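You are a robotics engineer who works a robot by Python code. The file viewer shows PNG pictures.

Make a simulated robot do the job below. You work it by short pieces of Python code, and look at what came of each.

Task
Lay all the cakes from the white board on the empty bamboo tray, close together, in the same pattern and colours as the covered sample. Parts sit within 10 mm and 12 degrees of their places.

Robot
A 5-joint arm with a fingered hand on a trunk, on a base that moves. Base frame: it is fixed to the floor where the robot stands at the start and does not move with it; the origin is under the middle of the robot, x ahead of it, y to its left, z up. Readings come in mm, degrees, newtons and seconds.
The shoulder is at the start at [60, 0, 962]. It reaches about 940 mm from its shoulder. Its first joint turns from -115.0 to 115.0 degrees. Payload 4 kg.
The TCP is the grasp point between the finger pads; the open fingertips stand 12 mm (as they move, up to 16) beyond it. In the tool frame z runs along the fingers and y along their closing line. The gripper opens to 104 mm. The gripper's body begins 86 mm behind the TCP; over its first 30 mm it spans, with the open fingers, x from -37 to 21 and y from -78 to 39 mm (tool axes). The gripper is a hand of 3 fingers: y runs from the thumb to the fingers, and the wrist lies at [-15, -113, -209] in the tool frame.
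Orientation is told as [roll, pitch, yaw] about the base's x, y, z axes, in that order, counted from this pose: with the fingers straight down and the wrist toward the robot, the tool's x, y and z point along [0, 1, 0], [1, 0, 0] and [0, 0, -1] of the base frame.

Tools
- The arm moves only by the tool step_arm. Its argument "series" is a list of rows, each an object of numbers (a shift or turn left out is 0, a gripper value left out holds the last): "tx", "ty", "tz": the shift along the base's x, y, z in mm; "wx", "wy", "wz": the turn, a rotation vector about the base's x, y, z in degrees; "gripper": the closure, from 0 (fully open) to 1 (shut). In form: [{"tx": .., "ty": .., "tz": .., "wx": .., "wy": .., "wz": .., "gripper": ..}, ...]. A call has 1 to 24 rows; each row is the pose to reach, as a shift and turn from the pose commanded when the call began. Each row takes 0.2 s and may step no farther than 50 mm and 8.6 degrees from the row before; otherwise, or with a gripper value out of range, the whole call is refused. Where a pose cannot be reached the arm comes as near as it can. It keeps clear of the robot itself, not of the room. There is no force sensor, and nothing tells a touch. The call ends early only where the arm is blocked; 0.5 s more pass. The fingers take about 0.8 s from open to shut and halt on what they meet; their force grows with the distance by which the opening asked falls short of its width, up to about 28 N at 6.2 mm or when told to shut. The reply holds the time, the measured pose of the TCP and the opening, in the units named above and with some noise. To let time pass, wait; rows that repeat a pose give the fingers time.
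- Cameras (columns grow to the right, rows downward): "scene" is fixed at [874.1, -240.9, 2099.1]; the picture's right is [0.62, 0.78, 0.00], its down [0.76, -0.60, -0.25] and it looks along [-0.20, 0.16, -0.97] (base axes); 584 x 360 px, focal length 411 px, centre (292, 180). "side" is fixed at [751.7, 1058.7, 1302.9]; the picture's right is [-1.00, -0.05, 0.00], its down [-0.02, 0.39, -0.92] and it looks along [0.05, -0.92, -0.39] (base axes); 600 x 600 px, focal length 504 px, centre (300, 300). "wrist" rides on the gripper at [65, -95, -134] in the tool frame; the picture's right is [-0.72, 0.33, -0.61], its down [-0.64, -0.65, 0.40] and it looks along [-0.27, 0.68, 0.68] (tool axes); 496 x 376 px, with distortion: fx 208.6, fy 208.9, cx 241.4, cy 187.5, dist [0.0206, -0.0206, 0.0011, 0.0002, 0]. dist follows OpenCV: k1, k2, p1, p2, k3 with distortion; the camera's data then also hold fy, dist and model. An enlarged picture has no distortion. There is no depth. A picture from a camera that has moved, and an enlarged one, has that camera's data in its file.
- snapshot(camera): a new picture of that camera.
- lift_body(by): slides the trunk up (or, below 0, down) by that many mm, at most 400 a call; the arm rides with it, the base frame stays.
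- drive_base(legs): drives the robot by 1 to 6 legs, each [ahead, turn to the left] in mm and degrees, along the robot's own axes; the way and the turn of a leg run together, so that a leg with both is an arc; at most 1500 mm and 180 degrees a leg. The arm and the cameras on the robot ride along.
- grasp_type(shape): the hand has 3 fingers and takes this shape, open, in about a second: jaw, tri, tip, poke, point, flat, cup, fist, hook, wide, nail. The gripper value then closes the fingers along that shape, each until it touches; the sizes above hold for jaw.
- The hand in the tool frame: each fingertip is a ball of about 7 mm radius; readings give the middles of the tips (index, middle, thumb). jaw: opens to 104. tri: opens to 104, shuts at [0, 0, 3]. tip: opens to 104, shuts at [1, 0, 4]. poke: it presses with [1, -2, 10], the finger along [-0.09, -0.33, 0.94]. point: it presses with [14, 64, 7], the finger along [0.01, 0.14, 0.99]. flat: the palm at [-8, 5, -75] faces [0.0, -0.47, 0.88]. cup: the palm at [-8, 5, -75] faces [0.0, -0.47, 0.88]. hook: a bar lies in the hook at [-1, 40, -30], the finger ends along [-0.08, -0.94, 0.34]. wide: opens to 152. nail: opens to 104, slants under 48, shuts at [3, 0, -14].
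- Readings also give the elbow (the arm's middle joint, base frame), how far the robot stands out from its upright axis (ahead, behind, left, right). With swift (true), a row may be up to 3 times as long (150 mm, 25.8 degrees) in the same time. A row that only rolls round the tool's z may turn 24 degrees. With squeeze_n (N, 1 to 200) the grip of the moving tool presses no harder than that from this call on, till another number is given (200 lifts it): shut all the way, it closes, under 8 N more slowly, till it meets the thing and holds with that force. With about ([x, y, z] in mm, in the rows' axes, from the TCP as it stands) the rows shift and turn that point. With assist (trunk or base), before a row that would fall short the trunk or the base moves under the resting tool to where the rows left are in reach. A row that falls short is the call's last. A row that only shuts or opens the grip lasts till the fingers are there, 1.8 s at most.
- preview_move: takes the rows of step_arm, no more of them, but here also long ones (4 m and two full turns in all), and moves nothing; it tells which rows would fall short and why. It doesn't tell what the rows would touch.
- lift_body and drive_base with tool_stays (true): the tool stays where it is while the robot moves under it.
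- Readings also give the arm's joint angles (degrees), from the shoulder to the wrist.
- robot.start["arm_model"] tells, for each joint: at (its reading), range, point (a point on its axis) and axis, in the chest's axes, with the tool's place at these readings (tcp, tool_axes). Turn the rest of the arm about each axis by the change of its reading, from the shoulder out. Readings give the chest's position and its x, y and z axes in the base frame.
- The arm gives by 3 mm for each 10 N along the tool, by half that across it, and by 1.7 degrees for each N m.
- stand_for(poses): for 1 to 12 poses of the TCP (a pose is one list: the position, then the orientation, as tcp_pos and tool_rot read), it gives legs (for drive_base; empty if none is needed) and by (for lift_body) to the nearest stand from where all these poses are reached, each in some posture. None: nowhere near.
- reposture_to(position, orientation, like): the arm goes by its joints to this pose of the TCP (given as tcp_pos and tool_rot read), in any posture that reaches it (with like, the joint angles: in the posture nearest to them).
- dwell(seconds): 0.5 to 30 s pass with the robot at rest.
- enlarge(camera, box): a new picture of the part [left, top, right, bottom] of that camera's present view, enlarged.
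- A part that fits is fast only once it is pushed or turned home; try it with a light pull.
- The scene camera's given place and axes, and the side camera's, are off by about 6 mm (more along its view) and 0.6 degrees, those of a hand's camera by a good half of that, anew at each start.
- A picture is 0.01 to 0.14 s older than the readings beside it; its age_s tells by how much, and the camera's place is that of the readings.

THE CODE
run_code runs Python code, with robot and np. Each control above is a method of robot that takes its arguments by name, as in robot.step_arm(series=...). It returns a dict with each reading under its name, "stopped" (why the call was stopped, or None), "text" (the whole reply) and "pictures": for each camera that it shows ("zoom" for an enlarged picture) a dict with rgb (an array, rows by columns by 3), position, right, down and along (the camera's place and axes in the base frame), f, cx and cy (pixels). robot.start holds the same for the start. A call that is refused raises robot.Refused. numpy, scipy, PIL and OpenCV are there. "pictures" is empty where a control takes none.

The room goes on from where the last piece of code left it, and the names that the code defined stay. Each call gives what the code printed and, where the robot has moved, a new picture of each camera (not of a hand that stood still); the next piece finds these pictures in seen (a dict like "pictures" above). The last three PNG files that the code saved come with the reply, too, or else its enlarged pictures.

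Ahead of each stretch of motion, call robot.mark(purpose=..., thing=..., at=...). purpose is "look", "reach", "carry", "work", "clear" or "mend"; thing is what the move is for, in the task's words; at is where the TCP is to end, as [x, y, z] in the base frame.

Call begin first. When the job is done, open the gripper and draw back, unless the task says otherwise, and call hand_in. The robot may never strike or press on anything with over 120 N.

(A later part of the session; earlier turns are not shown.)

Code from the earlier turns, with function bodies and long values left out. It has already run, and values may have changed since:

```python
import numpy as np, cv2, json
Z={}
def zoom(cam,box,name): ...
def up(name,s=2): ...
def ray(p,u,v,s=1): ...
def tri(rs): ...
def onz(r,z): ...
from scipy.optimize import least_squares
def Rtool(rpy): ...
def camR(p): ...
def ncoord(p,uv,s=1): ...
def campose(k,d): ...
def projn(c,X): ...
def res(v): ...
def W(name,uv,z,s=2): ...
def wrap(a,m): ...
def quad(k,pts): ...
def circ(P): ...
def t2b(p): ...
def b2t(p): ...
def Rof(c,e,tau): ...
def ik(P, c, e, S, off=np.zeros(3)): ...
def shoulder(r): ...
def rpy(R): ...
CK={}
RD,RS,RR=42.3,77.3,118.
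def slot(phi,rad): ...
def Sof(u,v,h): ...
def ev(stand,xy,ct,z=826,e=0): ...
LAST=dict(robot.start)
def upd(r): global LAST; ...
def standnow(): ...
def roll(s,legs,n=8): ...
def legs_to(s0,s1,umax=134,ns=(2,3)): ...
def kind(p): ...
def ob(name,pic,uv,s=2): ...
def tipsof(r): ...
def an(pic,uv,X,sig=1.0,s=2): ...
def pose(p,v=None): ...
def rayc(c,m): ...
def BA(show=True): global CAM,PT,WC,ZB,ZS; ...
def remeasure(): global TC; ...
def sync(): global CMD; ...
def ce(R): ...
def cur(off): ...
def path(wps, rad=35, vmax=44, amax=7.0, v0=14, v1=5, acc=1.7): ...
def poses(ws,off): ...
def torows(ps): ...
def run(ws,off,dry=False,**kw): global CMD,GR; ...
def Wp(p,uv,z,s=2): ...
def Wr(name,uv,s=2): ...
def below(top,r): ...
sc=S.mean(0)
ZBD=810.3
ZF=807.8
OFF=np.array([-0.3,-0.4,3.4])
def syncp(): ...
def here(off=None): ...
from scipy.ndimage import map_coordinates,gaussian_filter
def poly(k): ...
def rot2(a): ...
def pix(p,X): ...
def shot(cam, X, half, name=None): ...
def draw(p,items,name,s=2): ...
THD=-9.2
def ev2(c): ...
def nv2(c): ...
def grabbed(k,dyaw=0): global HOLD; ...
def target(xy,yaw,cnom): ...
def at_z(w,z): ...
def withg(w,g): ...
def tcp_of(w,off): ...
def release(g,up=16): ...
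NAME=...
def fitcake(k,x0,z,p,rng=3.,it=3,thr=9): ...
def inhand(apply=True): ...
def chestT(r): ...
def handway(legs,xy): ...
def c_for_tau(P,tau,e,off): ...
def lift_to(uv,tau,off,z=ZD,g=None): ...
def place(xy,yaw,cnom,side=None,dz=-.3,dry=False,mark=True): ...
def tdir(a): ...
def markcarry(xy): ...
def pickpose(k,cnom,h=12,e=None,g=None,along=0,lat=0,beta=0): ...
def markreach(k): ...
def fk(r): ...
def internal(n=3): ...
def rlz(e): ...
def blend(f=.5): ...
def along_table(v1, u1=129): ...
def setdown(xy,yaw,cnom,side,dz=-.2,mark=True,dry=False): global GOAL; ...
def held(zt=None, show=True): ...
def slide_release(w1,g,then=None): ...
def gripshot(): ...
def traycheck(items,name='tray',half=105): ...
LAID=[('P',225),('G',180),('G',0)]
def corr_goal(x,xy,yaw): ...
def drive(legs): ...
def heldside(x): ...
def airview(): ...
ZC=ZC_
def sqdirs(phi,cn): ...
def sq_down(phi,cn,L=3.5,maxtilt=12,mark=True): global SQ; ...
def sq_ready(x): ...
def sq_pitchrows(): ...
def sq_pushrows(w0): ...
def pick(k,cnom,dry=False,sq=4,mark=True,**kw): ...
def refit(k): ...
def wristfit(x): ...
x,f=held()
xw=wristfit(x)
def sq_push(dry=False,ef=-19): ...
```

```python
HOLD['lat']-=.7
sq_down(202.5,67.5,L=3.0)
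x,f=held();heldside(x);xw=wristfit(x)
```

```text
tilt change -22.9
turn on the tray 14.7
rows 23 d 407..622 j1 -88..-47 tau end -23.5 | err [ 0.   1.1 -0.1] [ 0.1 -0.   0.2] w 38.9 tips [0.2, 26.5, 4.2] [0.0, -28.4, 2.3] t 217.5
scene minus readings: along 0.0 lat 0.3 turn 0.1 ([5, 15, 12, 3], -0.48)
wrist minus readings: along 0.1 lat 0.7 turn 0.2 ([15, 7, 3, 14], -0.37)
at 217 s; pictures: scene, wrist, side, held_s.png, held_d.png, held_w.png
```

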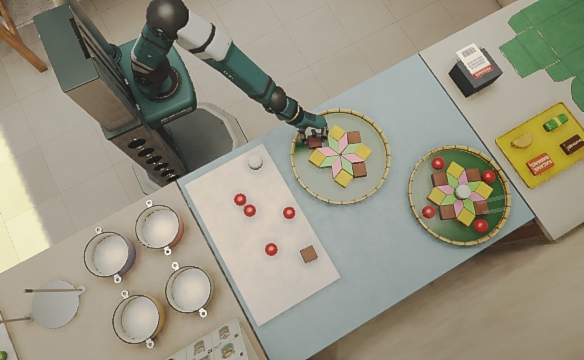

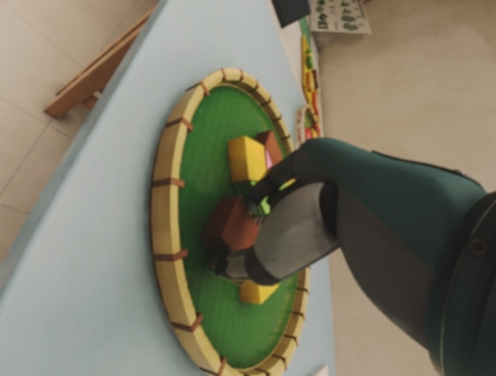

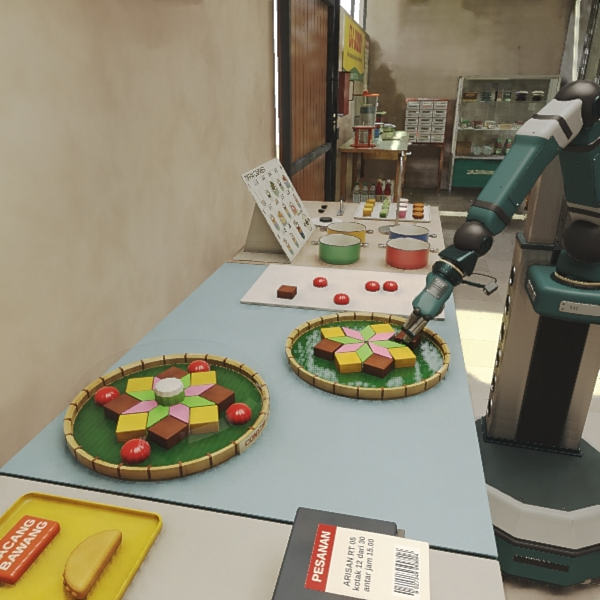

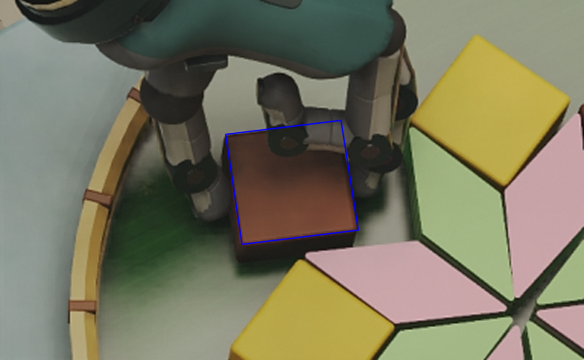

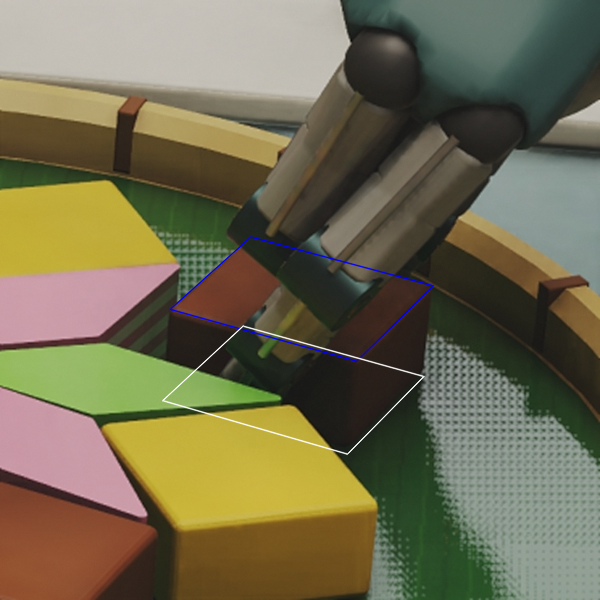

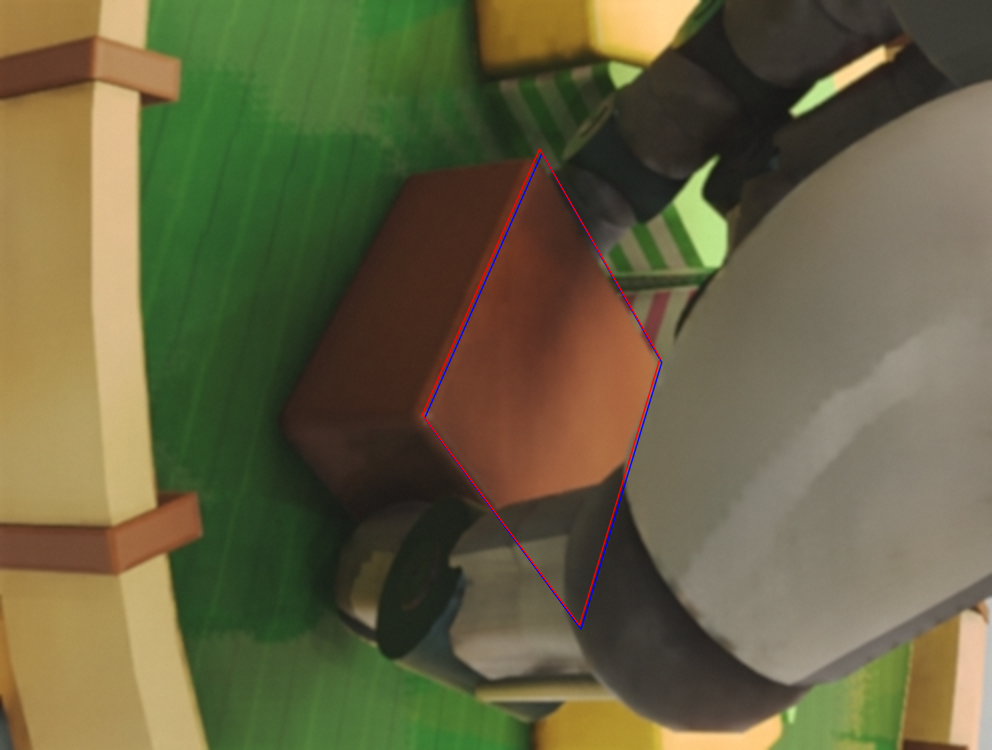

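```python
sq_ready(.5*f[0]+.5*xw);sq_push()
def fitround(xy,z,p,col='R',r0=20,rng=6):
    im=gaussian_filter(p['rgb'].astype(float),(.7,.7,0));c=np.array(xy[:2],float)
    for it in range(3):
        E=[]
        for a in np.arange(0,360,5):
            ds=np.arange(r0-rng,r0+rng,.1);q=c+ds[:,None]*ev2(a);uv=pix(p,np.c_[q,np.full(len(q),z)])-.5
            v=np.stack([map_coordinates(im[...,j],uv[:,::-1].T,order=1,mode='nearest') for j in range(3)],1)
            red=(v[:,0]-v[:,1])/(v[:,0]+v[:,1]+1)
            if red[:5].mean()<.35 or red[-5:].mean()>.2:continue
            E.append(q[np.argmax(red<(red[:5].mean()+red[-5:].mean())/2)])
        E=np.array(E)
        if len(E)<20:return None
        o=least_squares(lambda y:np.linalg.norm(E-y[:2],axis=1)-y[2],np.r_[c,r0],loss='cauchy',f_scale=.7);c=o.x[:2]
    return o.x,len(E)
for k in('R1','R2','R3','R4'):
    f=fitround(CK[k],ZBD+5,shot('scene',np.r_[CK[k][:2],ZBD+5],45));print(k,f,CK[k])
    if f is not None and f[1]>50:CK[k][:2]=f[0][:2]
p=Z['s_sample2']
for a in(0,90,180,270):
    x0=sc[:2]+118*ev2(a+THD);f=fitround(x0,ZF+5,p);d=f[0][:2]-sc[:2];print('sample red',np.linalg.norm(d).round(1),round(np.degrees(np.arctan2(d[1],d[0]))-THD,1),f[0][2].round(1),f[1])
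p=shot('side',np.r_[CK['R3'][:2],ZBD+10],45);draw(p,[('R',CK['R3'],ZBD,(255,255,255)),('R',CK['R3'],ZBD+10,(0,0,255)),('R',CK['R3'],ZBD+20,(0,255,0))],'tmp',1)
p=shot('side',np.r_[CK['W'][:2],ZBD+10],45);draw(p,[('W',CK['W'],ZBD,(255,255,255)),('W',CK['W'],ZBD+13,(0,0,255)),('W',CK['W'],ZBD+26,(255,0,0))],'tmp2',1)
```

```text
rows 4 d 408..408 j1 -47..-47 tau end -23.6 | err [ 0.9 -0.4 -1. ] [ 0.  -0.3  0.2] w 44.3 tips [0.3, 28.8, 3.5] [0.0, -31.4, 2.9] t 219.1
rows 13 d 346..389 j1 -48..-47 tau end -26.8 | err [-0.1 -1.   0.4] [-0.1  0.  -0. ] w 45.9 tips [-0.7, 30.1, 3.3] [0.0, -31.4, 2.9] t 222.2
R1 (array([ 573.21364697, -187.67709718,   19.53952913]), 72) [ 572.81558953 -187.6138679     0.        ]
R2 (array([ 620.19445214, -185.64445766,   19.67304615]), 72) [ 620.04548398 -185.59690954    0.        ]
R3 (array([704.85515759, -93.07351708,  19.54474395]), 72) [704.77654241 -93.15751401   0.        ]
R4 (array([ 758.85606984, -208.20179519,   19.53077826]), 72) [ 758.49082536 -208.04799035    0.        ]
sample red 118.0 0.8 21.3 72
sample red 119.7 90.0 21.5 72
sample red 118.3 178.9 20.6 72
sample red 116.0 -90.0 20.6 72
at 222 s; pictures: scene, wrist, side, tmp.png, tmp2.png
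```

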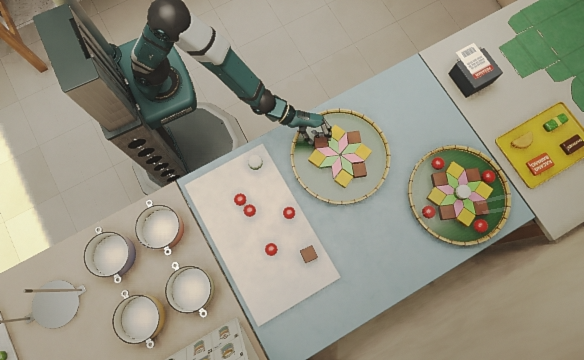

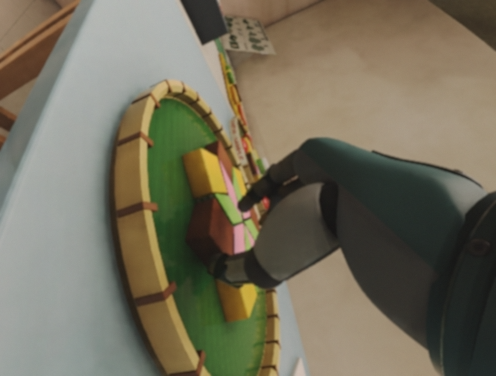

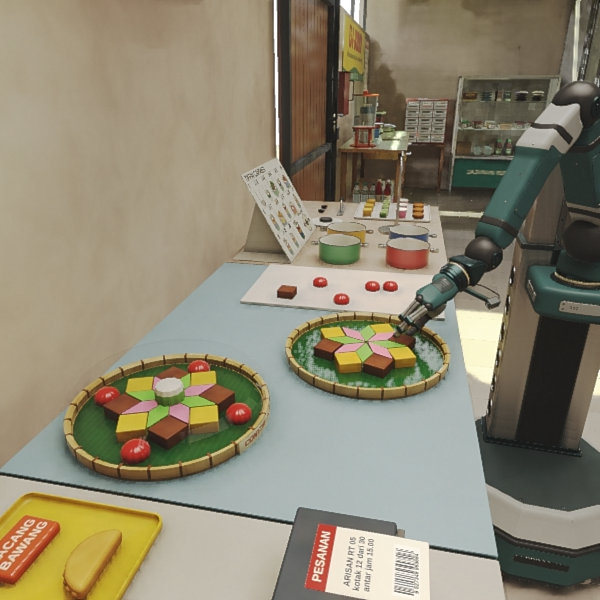

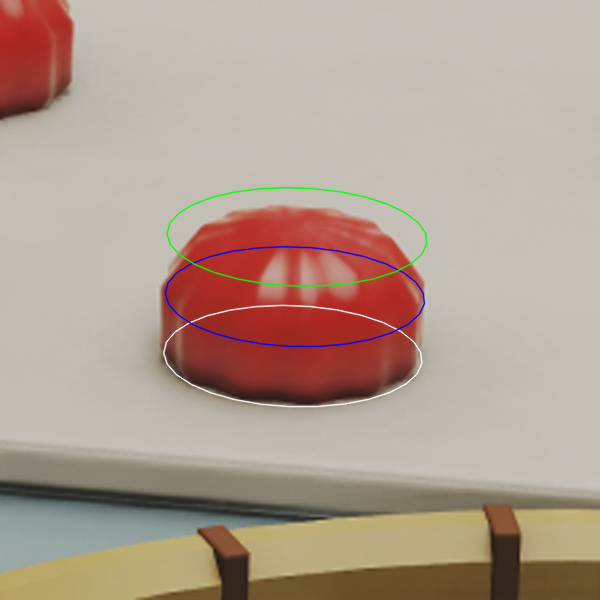

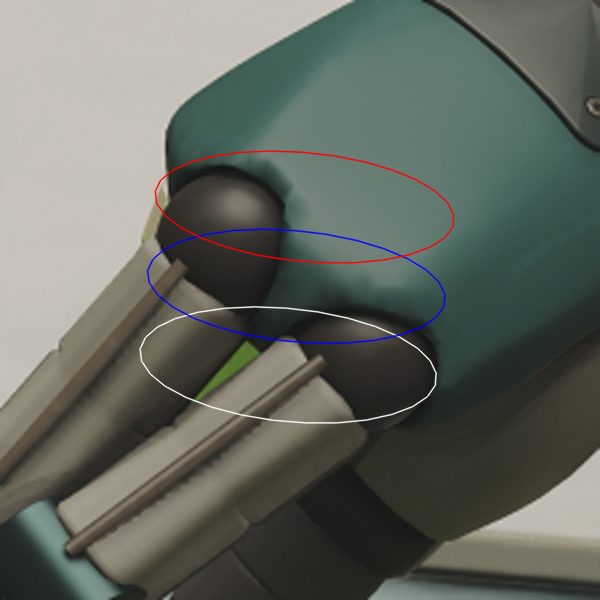

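```python
def round_c(k,xy,cn,z=None,e=1.5):
    tau=ik(np.r_[xy,ZF+10 if z is None else z],cn+THD,e,shoulder(LAST),OFF)[2]['tau']
    c=c_for_tau(np.r_[CK[k][:2],ZBD+10],tau,e,OFF)-THD;print('tau',round(tau,1),'pick direction',round(c,1));return c
c1=round_c('R4',slot(180,118),66)
pick('R4',c1,h=10.8,e=1.5,g=.52,sq=3.5)
traycheck(LAID[-1:]+[('G',180),('P',225)],half=115)
```

```text
tau -16.4 pick direction 24.7
rows 19 d 366..538 j1 -82..-47 tau end -16.4 | err [-1.9 -0.2 -0.1] [-0.  -0.2  0. ] w 35.7 tips [0.5, 25.1, 3.4] [-0.2, -25.8, 2.9] t 227.1
{'k': 'R4', 'off': array([0.2, 0.2, 3.2]), 'lat': np.float64(-0.8), 'along': np.float64(1.3), 'dyaw': np.float64(-15.5), 'h': np.float64(10.8), 'e': np.float64(1.6), 'dist': np.float64(50.9), 'tau': np.float64(-16.5)}
B 202.5 radial -0.5 tangential 1.2 turn -0.8 [8, 15, 12, 12]
G 180 radial -0.1 tangential 0.1 turn -1.8 [16, 16, 15, 16]
P 225 radial 0.2 tangential 0.5 turn -0.6 [16, 16, 16, 16]
at 227 s; pictures: scene, wrist, side, grip.png, tray.png
```

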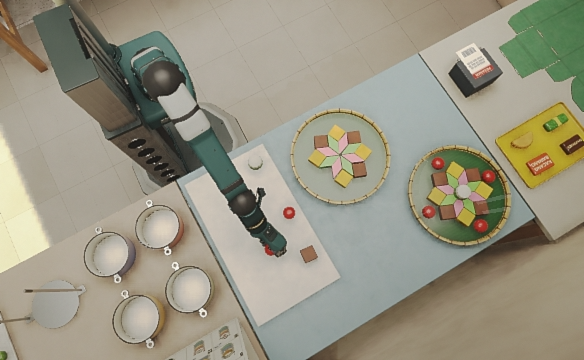

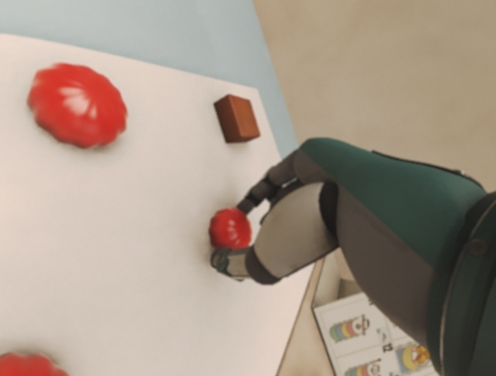

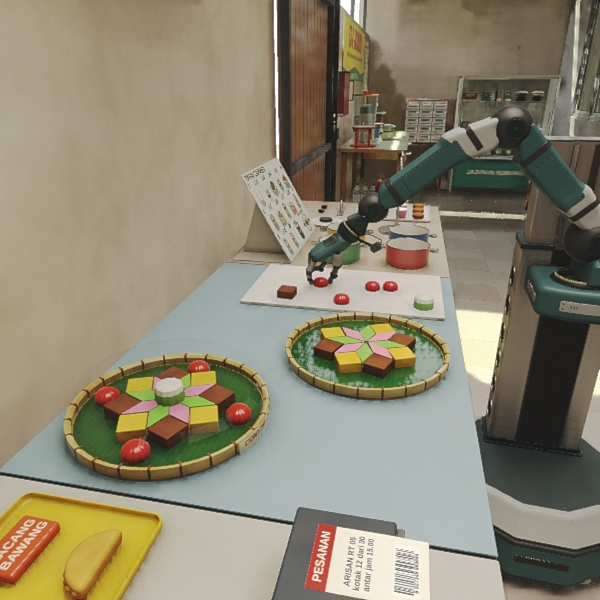

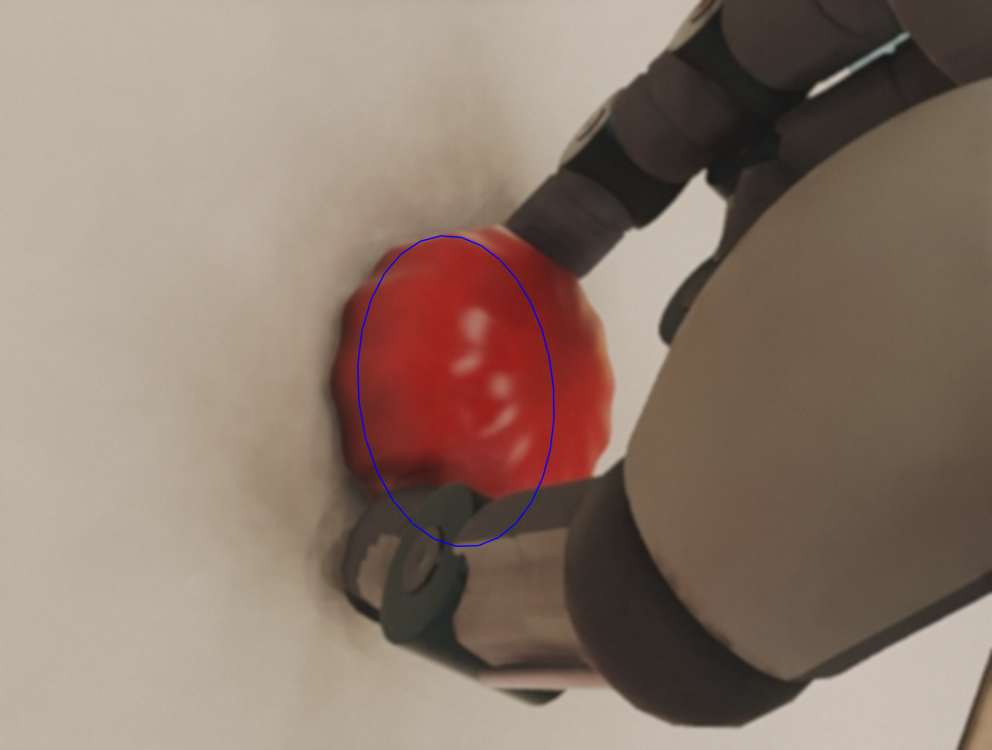

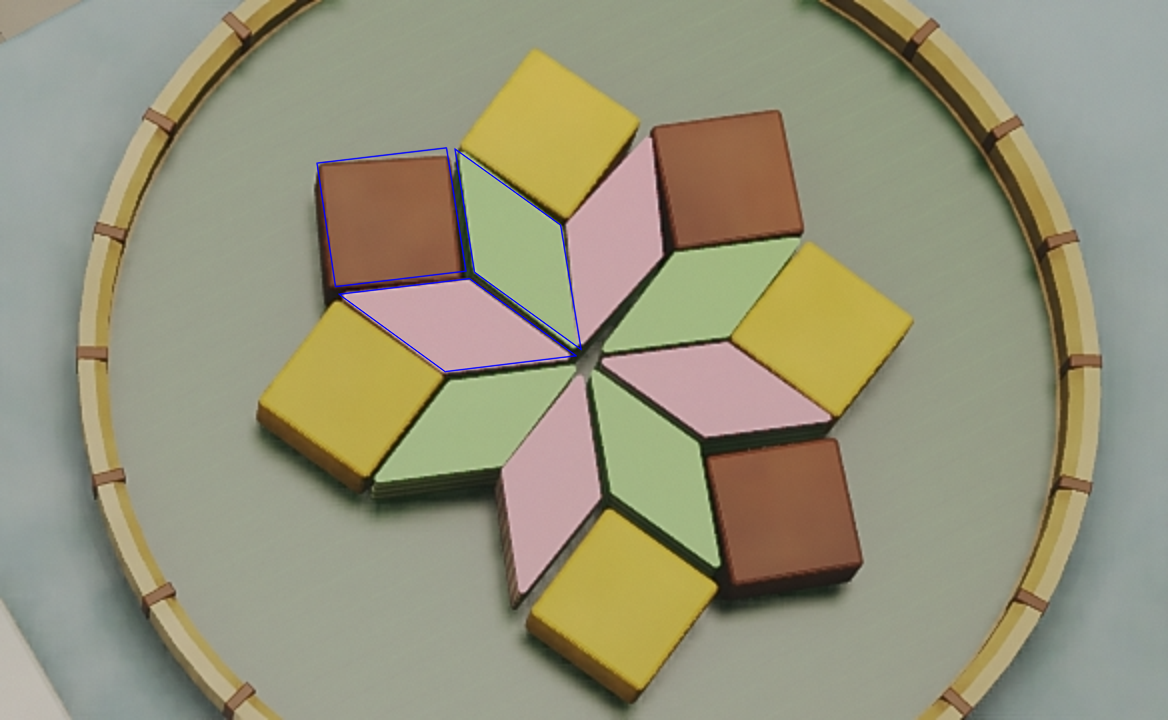

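```python
def heldround(col='R',zb=None):
    zb=ZF if zb is None else zb
    h=here(HOLD['off']);x=np.r_[h[:2]+HOLD['lat']*nv2(h[3]),0]
    p=shot('scene',np.r_[x[:2],zb+10],65);draw(p,[(col,x,zb+5,(0,0,255))],'held_s',1)
    draw(shot('wrist',h[:3],50),[(col,x,zb,(255,255,255)),(col,x,zb+10,(0,0,255))],'held_w',1)
    draw(shot('side',np.r_[x[:2],zb+10],65),[(col,x,zb,(255,255,255)),(col,x,zb+10,(0,0,255))],'held_d',1)
    print('off slot',b2t(x[:2]-GXY).round(1),'height over floor',round(h[2]-HOLD['h']-zb,1));return x
GXY=slot(180,118)
setdown(GXY,None,69,np.zeros(2),dz=-.2)
x=heldround()
```

```text
rows 19 d 422..538 j1 -82..-41 tau end -19.0 | err [ 1.4  0.5 -0.6] [ 0.1  0.2 -0.2] w 36.1 tips [0.5, 25.1, 3.4] [-1.0, -26.5, 2.6] t 231.3
tilt change -2.3 err rlz [ 1.4 -0.4 -0.6]
off slot [1.3 0.7] height over floor -0.8
at 231 s; pictures: scene, wrist, side, held_s.png, held_w.png, held_d.png
```

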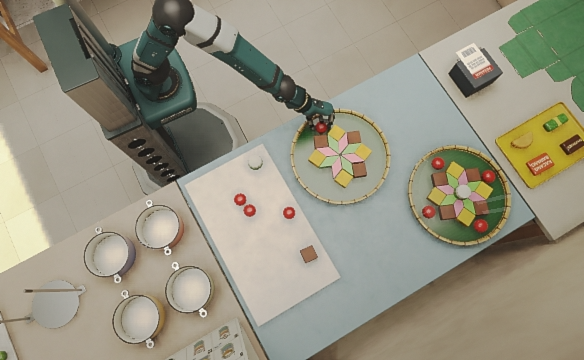

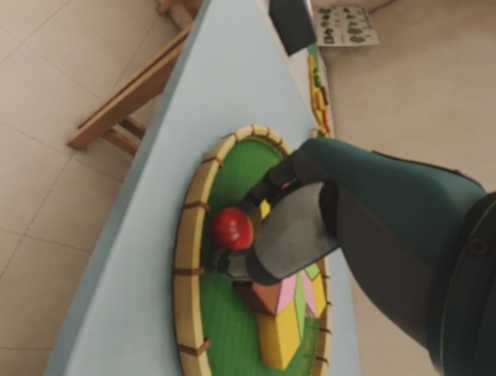

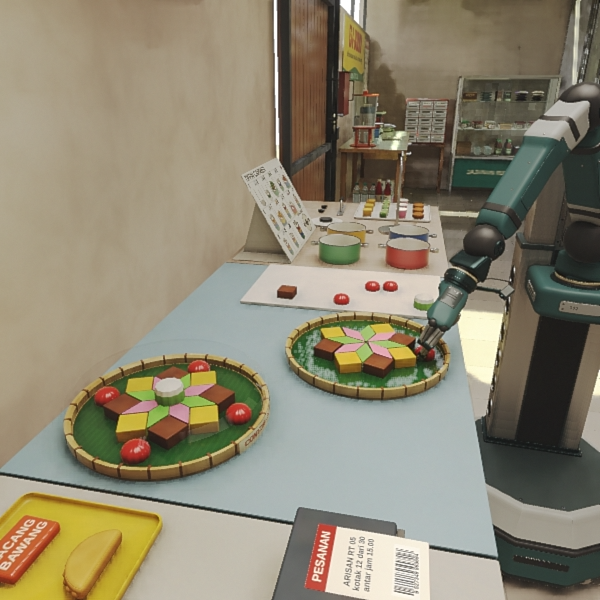

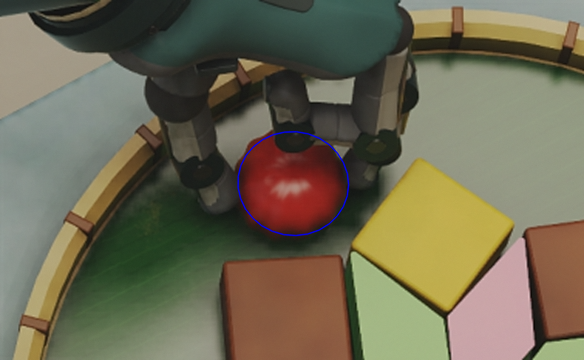

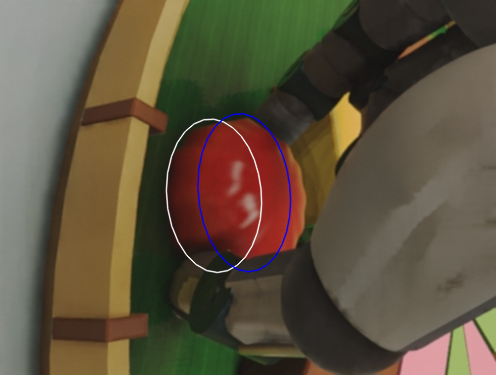

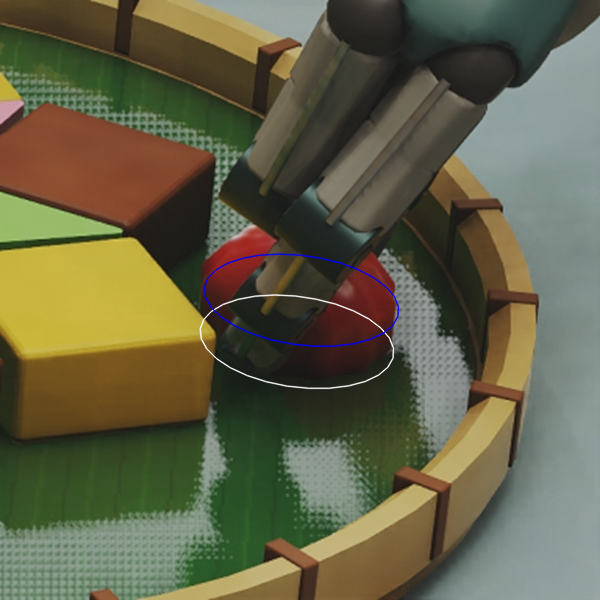

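```python
def letgo(g):
    off=HOLD['off'];w=withg(cur(off),g)
    robot.mark(purpose='clear',thing=NAME[HOLD['k'][0]],at=tcp_of(at_z(w,ZC),off));run([w],off);blend()
letgo(.585)
c1=round_c('R3',slot(0,125),62,e=.5)
pick('R3',c1,h=10.8,e=.5,g=.53,sq=3.5,lat=-5.5)
f=fitround(slot(180,118),ZF+5,shot('scene',np.r_[slot(180,118),ZF+5],45));print('red 180',b2t(f[0][:2]-slot(180,118)).round(1),f)
p=shot('scene',np.r_[CK['R3'][:2],ZBD+5],45);f=fitround(CK['R3'],ZBD+5,p);print(f,CK['R3']);draw(p,[('R',CK['R3'],ZBD+5,(0,0,255))],'tmp',1)
```

```text
rows 1 d 422..422 j1 -41..-41 tau end -19.0 | err [ 1.3  0.4 -0.7] [ 0.1  0.2 -0.2] w 42.5 tips [-0.1, 27.7, 4.4] [0.5, -28.6, 2.8] t 232.6
tau -25.0 pick direction 45.1
rows 18 d 424..476 j1 -72..-41 tau end -25.4 | err [-0.4 -0.6 -0.2] [-0.1 -0.2  0.1] w 34.2 tips [-0.1, 23.2, 3.7] [0.8, -26.1, 3.0] t 237.3
{'k': 'R3', 'off': array([ 0.4, -1. ,  3.4]), 'lat': np.float64(5.2), 'along': np.float64(1.2), 'dyaw': np.float64(-36.0), 'h': np.float64(10.3), 'e': np.float64(0.6), 'dist': np.float64(49.3), 'tau': np.float64(-25.6)}
red 180 [-0.  -0.2] (array([545.96086449, 172.62195134,  20.38045206]), 72)
(array([703.83746272, -93.45859584,  19.09684554]), 47) [704.85515759 -93.07351708   0.        ]
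at 237 s; pictures: scene, wrist, side, grip.png, tmp.png
```

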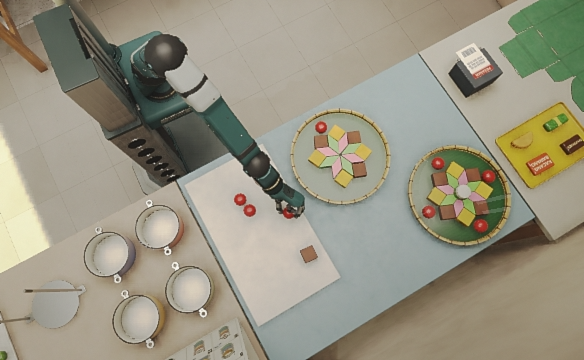

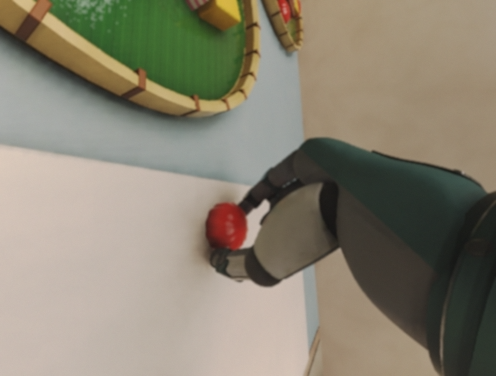

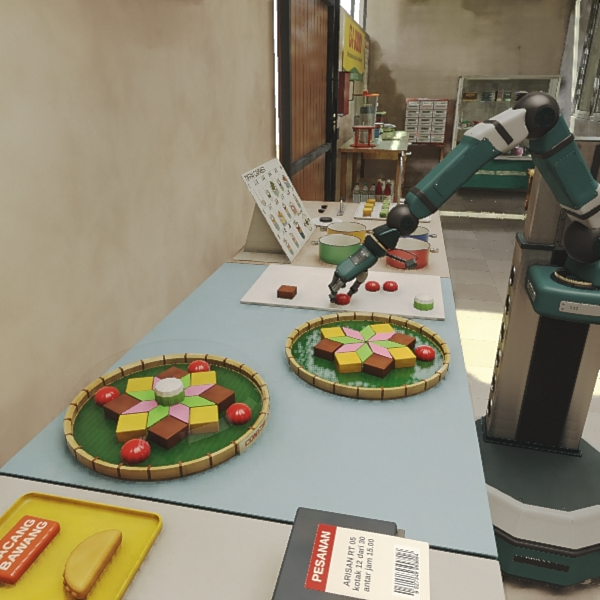

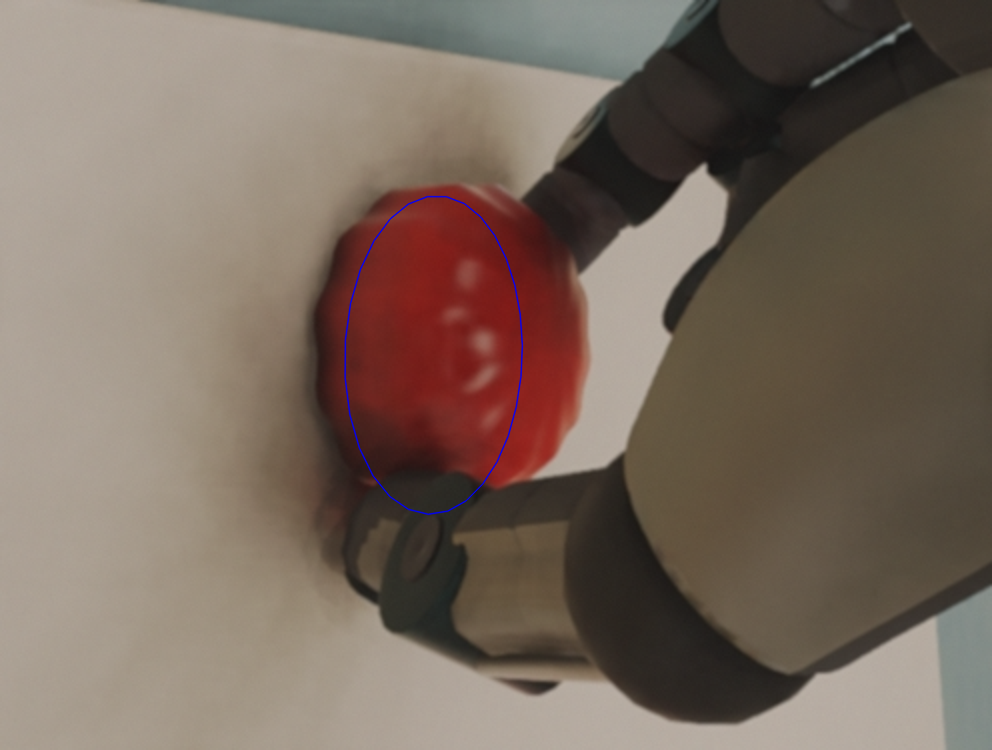

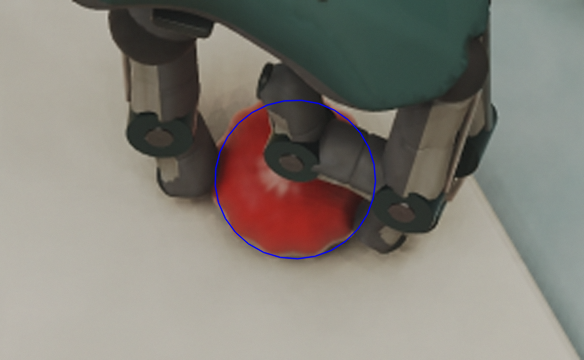

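```python
HOLD['lat']+=.4
GXY=slot(0,120)
setdown(GXY,None,63,np.zeros(2),dz=0)
x=heldround()
```

```text
rows 15 d 472..604 j1 -72..-54 tau end -26.2 | err [0.8 0.2 0.4] [ 0.  -0.4 -0. ] w 34.0 tips [-0.1, 23.2, 3.7] [0.8, -26.1, 3.0] t 240.5
tilt change -0.9 err rlz [ 0.8 -0.2  0.4]
off slot [0.8 0.3] height over floor 0.4
at 241 s; pictures: scene, wrist, side, held_s.png, held_w.png, held_d.png
```

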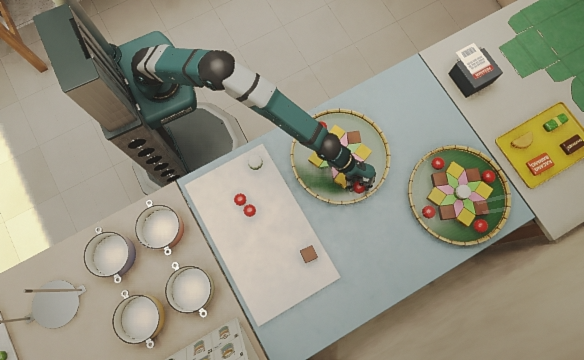

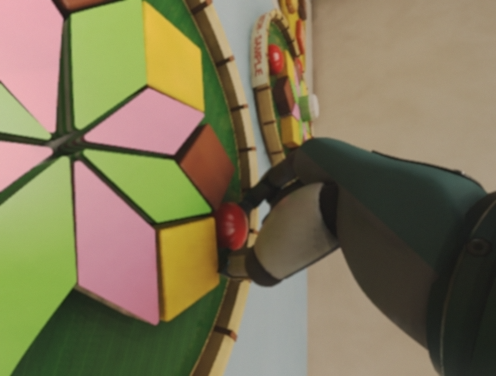

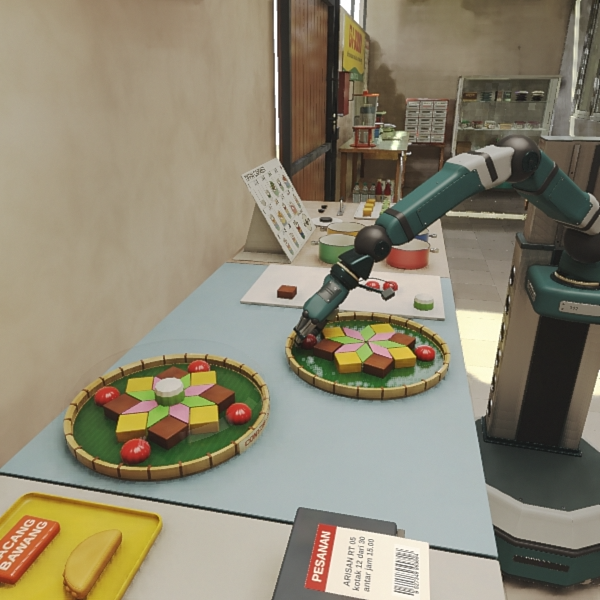

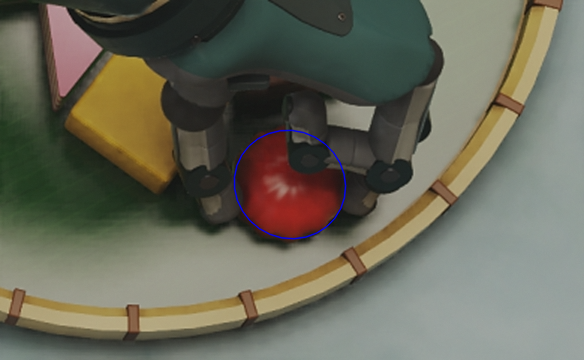

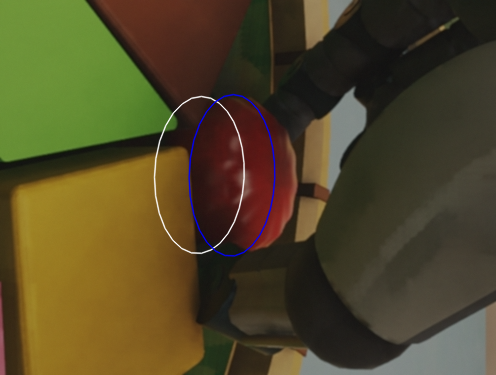

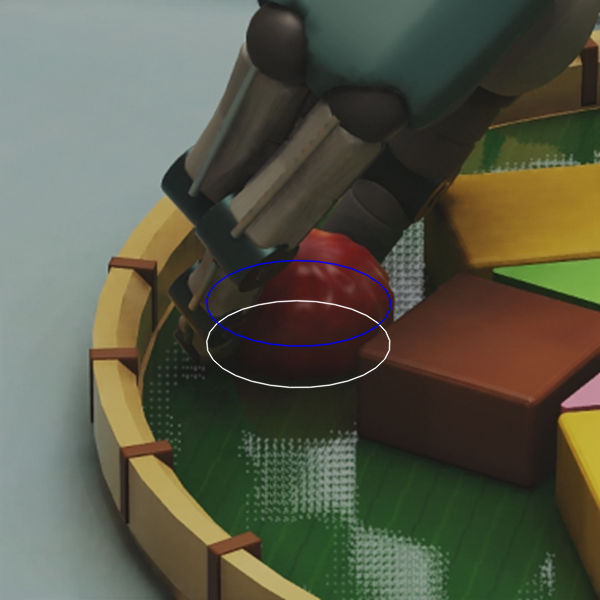

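```python
letgo(.605)
markreach('B4')
lift_to((770,150),-8,OFF,g=.52,z=880)
for s in[(118,60,78),(118,100,78),(118,140,72)]:
    print(s,'B4',ev(s,CK['B4'][:2],-4.2,e=2),ev(s,slot(292.5,RS)+23.5*tdir(-22.5),-22.5,e=2),'R2',ev(s,CK['R2'][:2],-36),'R1',ev(s,CK['R1'][:2],-36),'\n   r90',ev(s,slot(90,118),10),'r270',ev(s,slot(270,118),-8),'W',ev(s,CK['W'][:2],-20))
```

```text
rows 1 d 601..601 j1 -54..-54 tau end -26.2 | err [0.6 0.3 0.2] [-0.1 -0.3 -0. ] w 37.4 tips [0.0, 26.4, 3.6] [-0.2, -29.1, 3.3] t 241.5
rows 9 d 601..609 j1 -64..-54 tau end -8.0 | err [-0.7 -0.9 -0.8] [-0.2  0.   0.1] w 49.0 tips [-0.2, 31.4, 4.0] [-0.3, -32.9, 2.5] t 243.8
(118, 60, 78) B4 {'tau': -4.1, 'j1': np.float64(-87.4), 'd': 614} {'tau': 21.8, 'j1': np.float64(-75.2), 'd': 408} R2 {'tau': 9.1, 'j1': np.float64(-102.1), 'd': 435} R1 {'tau': 6.9, 'j1': np.float64(-105.0), 'd': 399} 
   r90 {'tau': 11.4, 'j1': np.float64(-53.3), 'd': 442} r270 {'tau': 6.1, 'j1': np.float64(-78.0), 'd': 388} W {'tau': 1.1, 'j1': np.float64(-96.5), 'd': 294}
(118, 100, 78) B4 {'tau': -6.5, 'j1': np.float64(-90.3), 'd': 621} {'tau': 17.9, 'j1': np.float64(-79.1), 'd': 413} R2 {'tau': 6.4, 'j1': np.float64(-105.6), 'd': 454} R1 {'tau': 4.1, 'j1': np.float64(-108.5), 'd': 420} 
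   r90 {'tau': 8.5, 'j1': np.float64(-56.9), 'd': 430} r270 {'tau': 2.9, 'j1': np.float64(-82.2), 'd': 391} W {'tau': -2.5, 'j1': np.float64(-101.3), 'd': 307}
(118, 140, 72) B4 {'tau': -8.8, 'j1': np.float64(-87.1), 'd': 622} {'tau': 14.4, 'j1': np.float64(-76.9), 'd': 414} R2 {'tau': 3.8, 'j1': np.float64(-103.0), 'd': 469} R1 {'tau': 1.5, 'j1': np.float64(-106.1), 'd': 436} 
   r90 {'tau': 5.8, 'j1': np.float64(-54.3), 'd': 413} r270 {'tau': -0.2, 'j1': np.float64(-80.3), 'd': 390} W {'tau': -6.0, 'j1': np.float64(-99.9), 'd': 317}
at 244 s; pictures: scene, wrist, side
```

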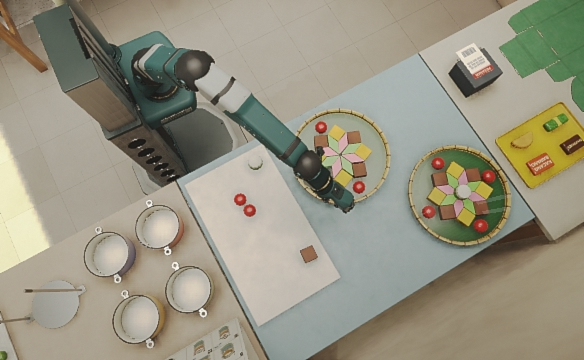

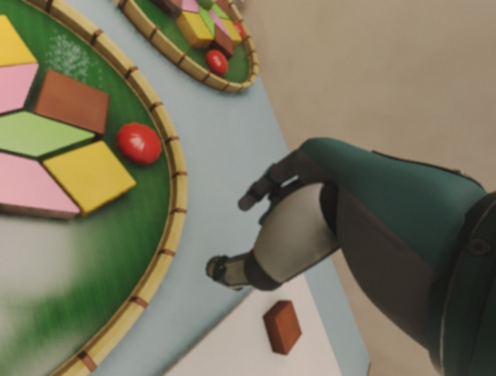

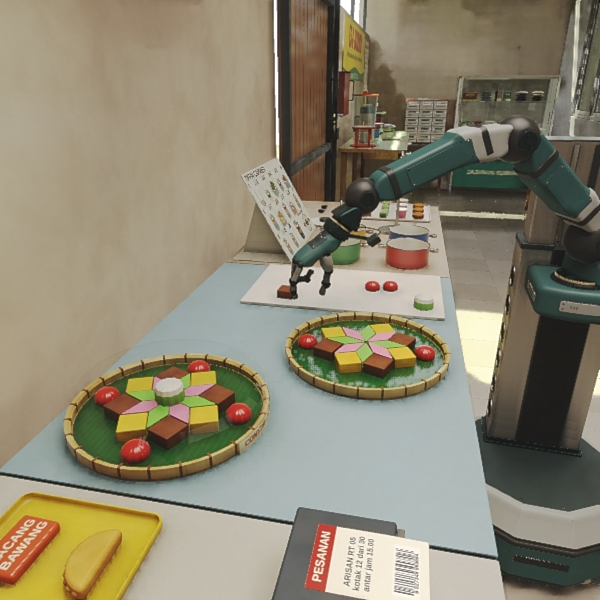

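```python
lg=legs_to(standnow(),np.array([118,85,78.]),umax=130,ns=(2,));print(lg,handway(lg,cur(OFF)[:2]))
hw=np.array(handway(lg,cur(OFF)[:2]));print(np.linalg.norm(hw-b2t(sc),axis=1).round())
assert np.linalg.norm(hw-b2t(sc),axis=1).min()>200
drive(lg)
pick('B4',-4,h=13.2,e=2,g=.51,mark=False)
traycheck(LAID,half=140)
f=fitround(slot(0,120),ZF+5,shot('scene',np.r_[slot(0,120),ZF+5],45));print('red 0',b2t(f[0][:2]-slot(0,118)).round(1),f)
```

```text
[[157.2, 12.7], [124.6, -21.9]] [[751, 224], [727, 298], [700, 370], [669, 440], [708, 416], [745, 388], [779, 357], [809, 323]]
[349. 303. 275. 272. 245. 228. 224. 234.]
drove [[157.2, 12.7], [124.6, -21.9]] stand [120.2  83.8  77.9] err [-0.3  0.3  0.5] w 48.8 t 246.4
rows 17 d 591..620 j1 -89..-64 tau end -5.2 | err [ 0.7 -0.7 -0.2] [-0.1  0.3  0.1] w 40.6 tips [-0.2, 25.7, 4.6] [0.6, -28.5, 2.6] t 251.0
{'k': 'B4', 'off': array([ 0.2, -0.9,  3.6]), 'lat': np.float64(0.1), 'along': np.float64(-0.4), 'dyaw': np.float64(-0.1), 'h': np.float64(12.8), 'e': np.float64(1.9), 'dist': np.float64(54.2), 'tau': np.float64(-5.4)}
P 225 radial 0.2 tangential 0.4 turn -0.6 [16, 16, 16, 16]
G 180 radial -0.1 tangential 0.1 turn -1.9 [16, 16, 13, 16]
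G 0 radial -0.9 tangential -0.2 turn 0.3 [16, 16, 16, 16]
P 45 radial -0.5 tangential 0.8 turn 0.3 [16, 16, 16, 16]
G 270 radial -0.3 tangential 0.8 turn 0.6 [16, 16, 16, 16]
G 90 radial 0.5 tangential 0.3 turn 0.4 [16, 16, 16, 16]
P 135 radial -1.1 tangential 0.7 turn -3.6 [15, 16, 16, 16]
P 315 radial 0.8 tangential -1.1 turn -1.0 [16, 16, 16, 16]
Y 157.5 radial -0.5 tangential -0.3 turn 1.1 [16, 16, 16, 16]
Y 67.5 radial -1.1 tangential 0.8 turn -0.6 [16, 16, 16, 16]
Y 337.5 radial 0.7 tangential -2.3 turn -0.7 [16, 16, 16, 16]
Y 247.5 radial -1.5 tangential 0.5 turn 0.5 [16, 16, 16, 16]
B 112.5 radial -0.1 tangential 0.0 turn 1.0 [14, 16, 6, 16]
B 22.5 radial 1.5 tangential -1.9 turn 2.0 [11, 16, 11, 15]
B 202.5 radial -0.4 tangential 1.2 turn -2.0 [14, 15, 9, 15]
red 0 [1.7 0.3] (array([780.68691032, 135.11611276,  20.34168579]), 72)
at 251 s; pictures: scene, wrist, side, grip.png, tray.png
```

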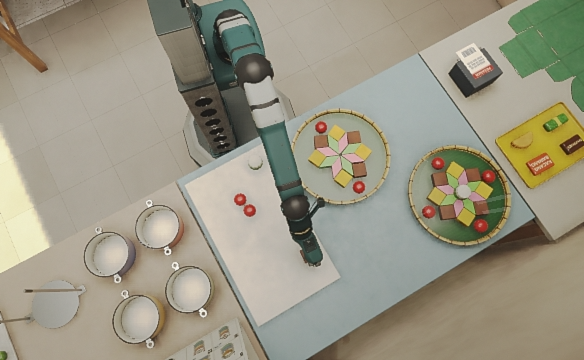

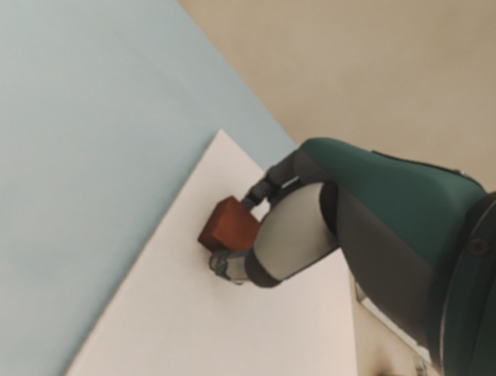

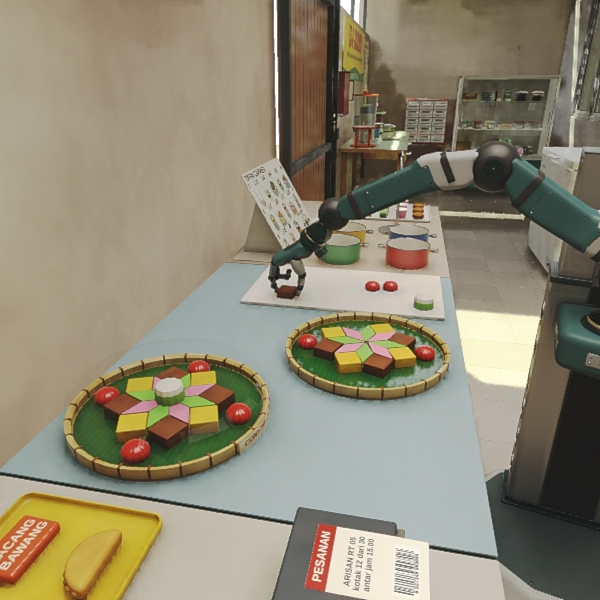

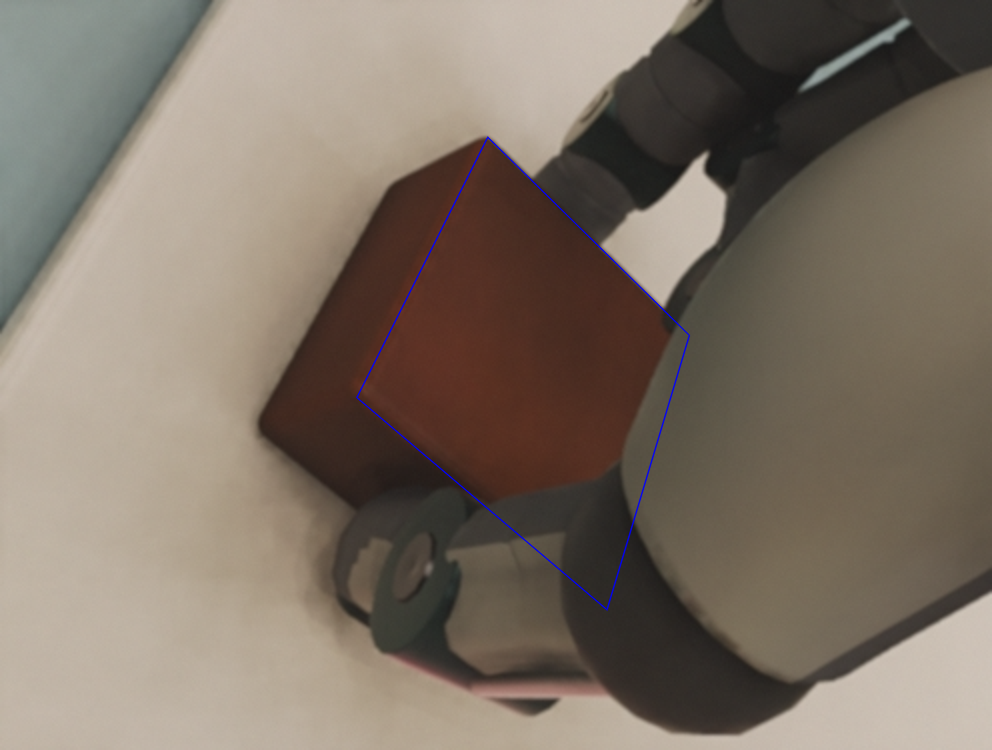

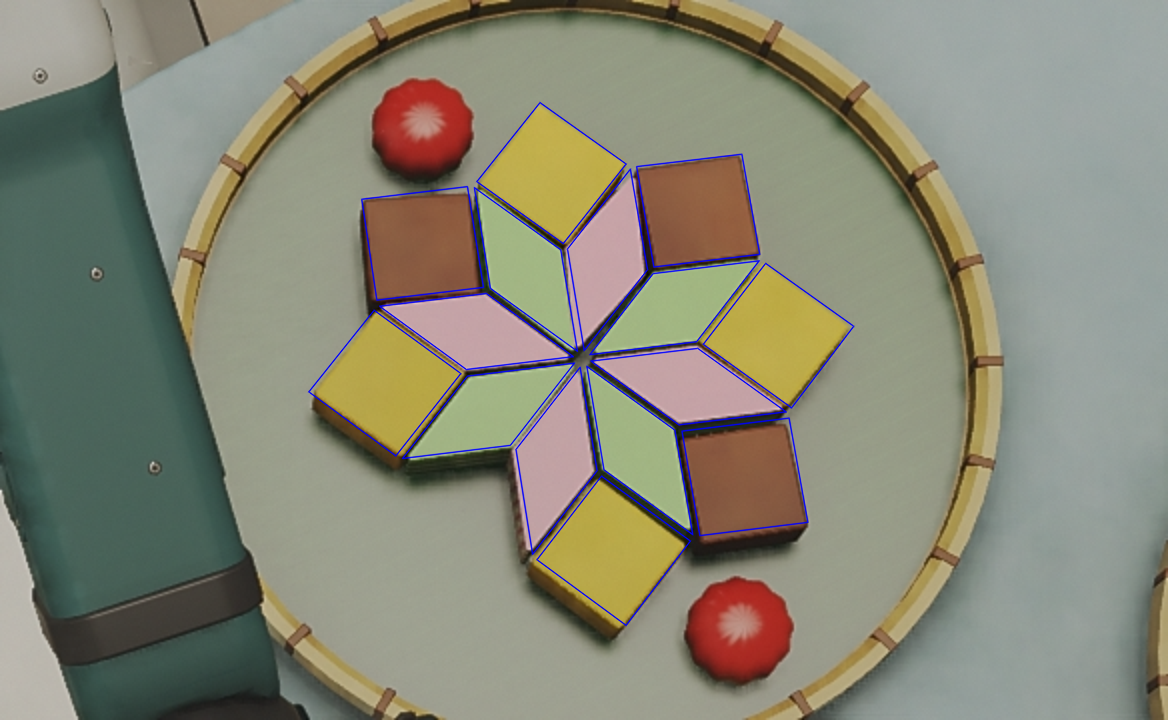

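```python
sq_down(292.5,-22.5,L=3.5)
x,f=held();heldside(x);xw=wristfit(x)
```

```text
tilt change 24.2
turn on the tray -17.1
rows 18 d 408..619 j1 -89..-77 tau end 18.8 | err [ 0.6 -0.7  1. ] [ 0.2  0.  -0.2] w 40.0 tips [-0.2, 25.7, 4.6] [0.6, -28.5, 2.6] t 255.1
scene minus readings: along 0.0 lat -2.5 turn 1.4 ([13, 4, 0, 6], -0.48)
wrist minus readings: along 0.4 lat -1.5 turn 0.7 ([14, 4, 0, 16], -0.66)
at 255 s; pictures: scene, wrist, side, held_s.png, held_d.png, held_w.png
```

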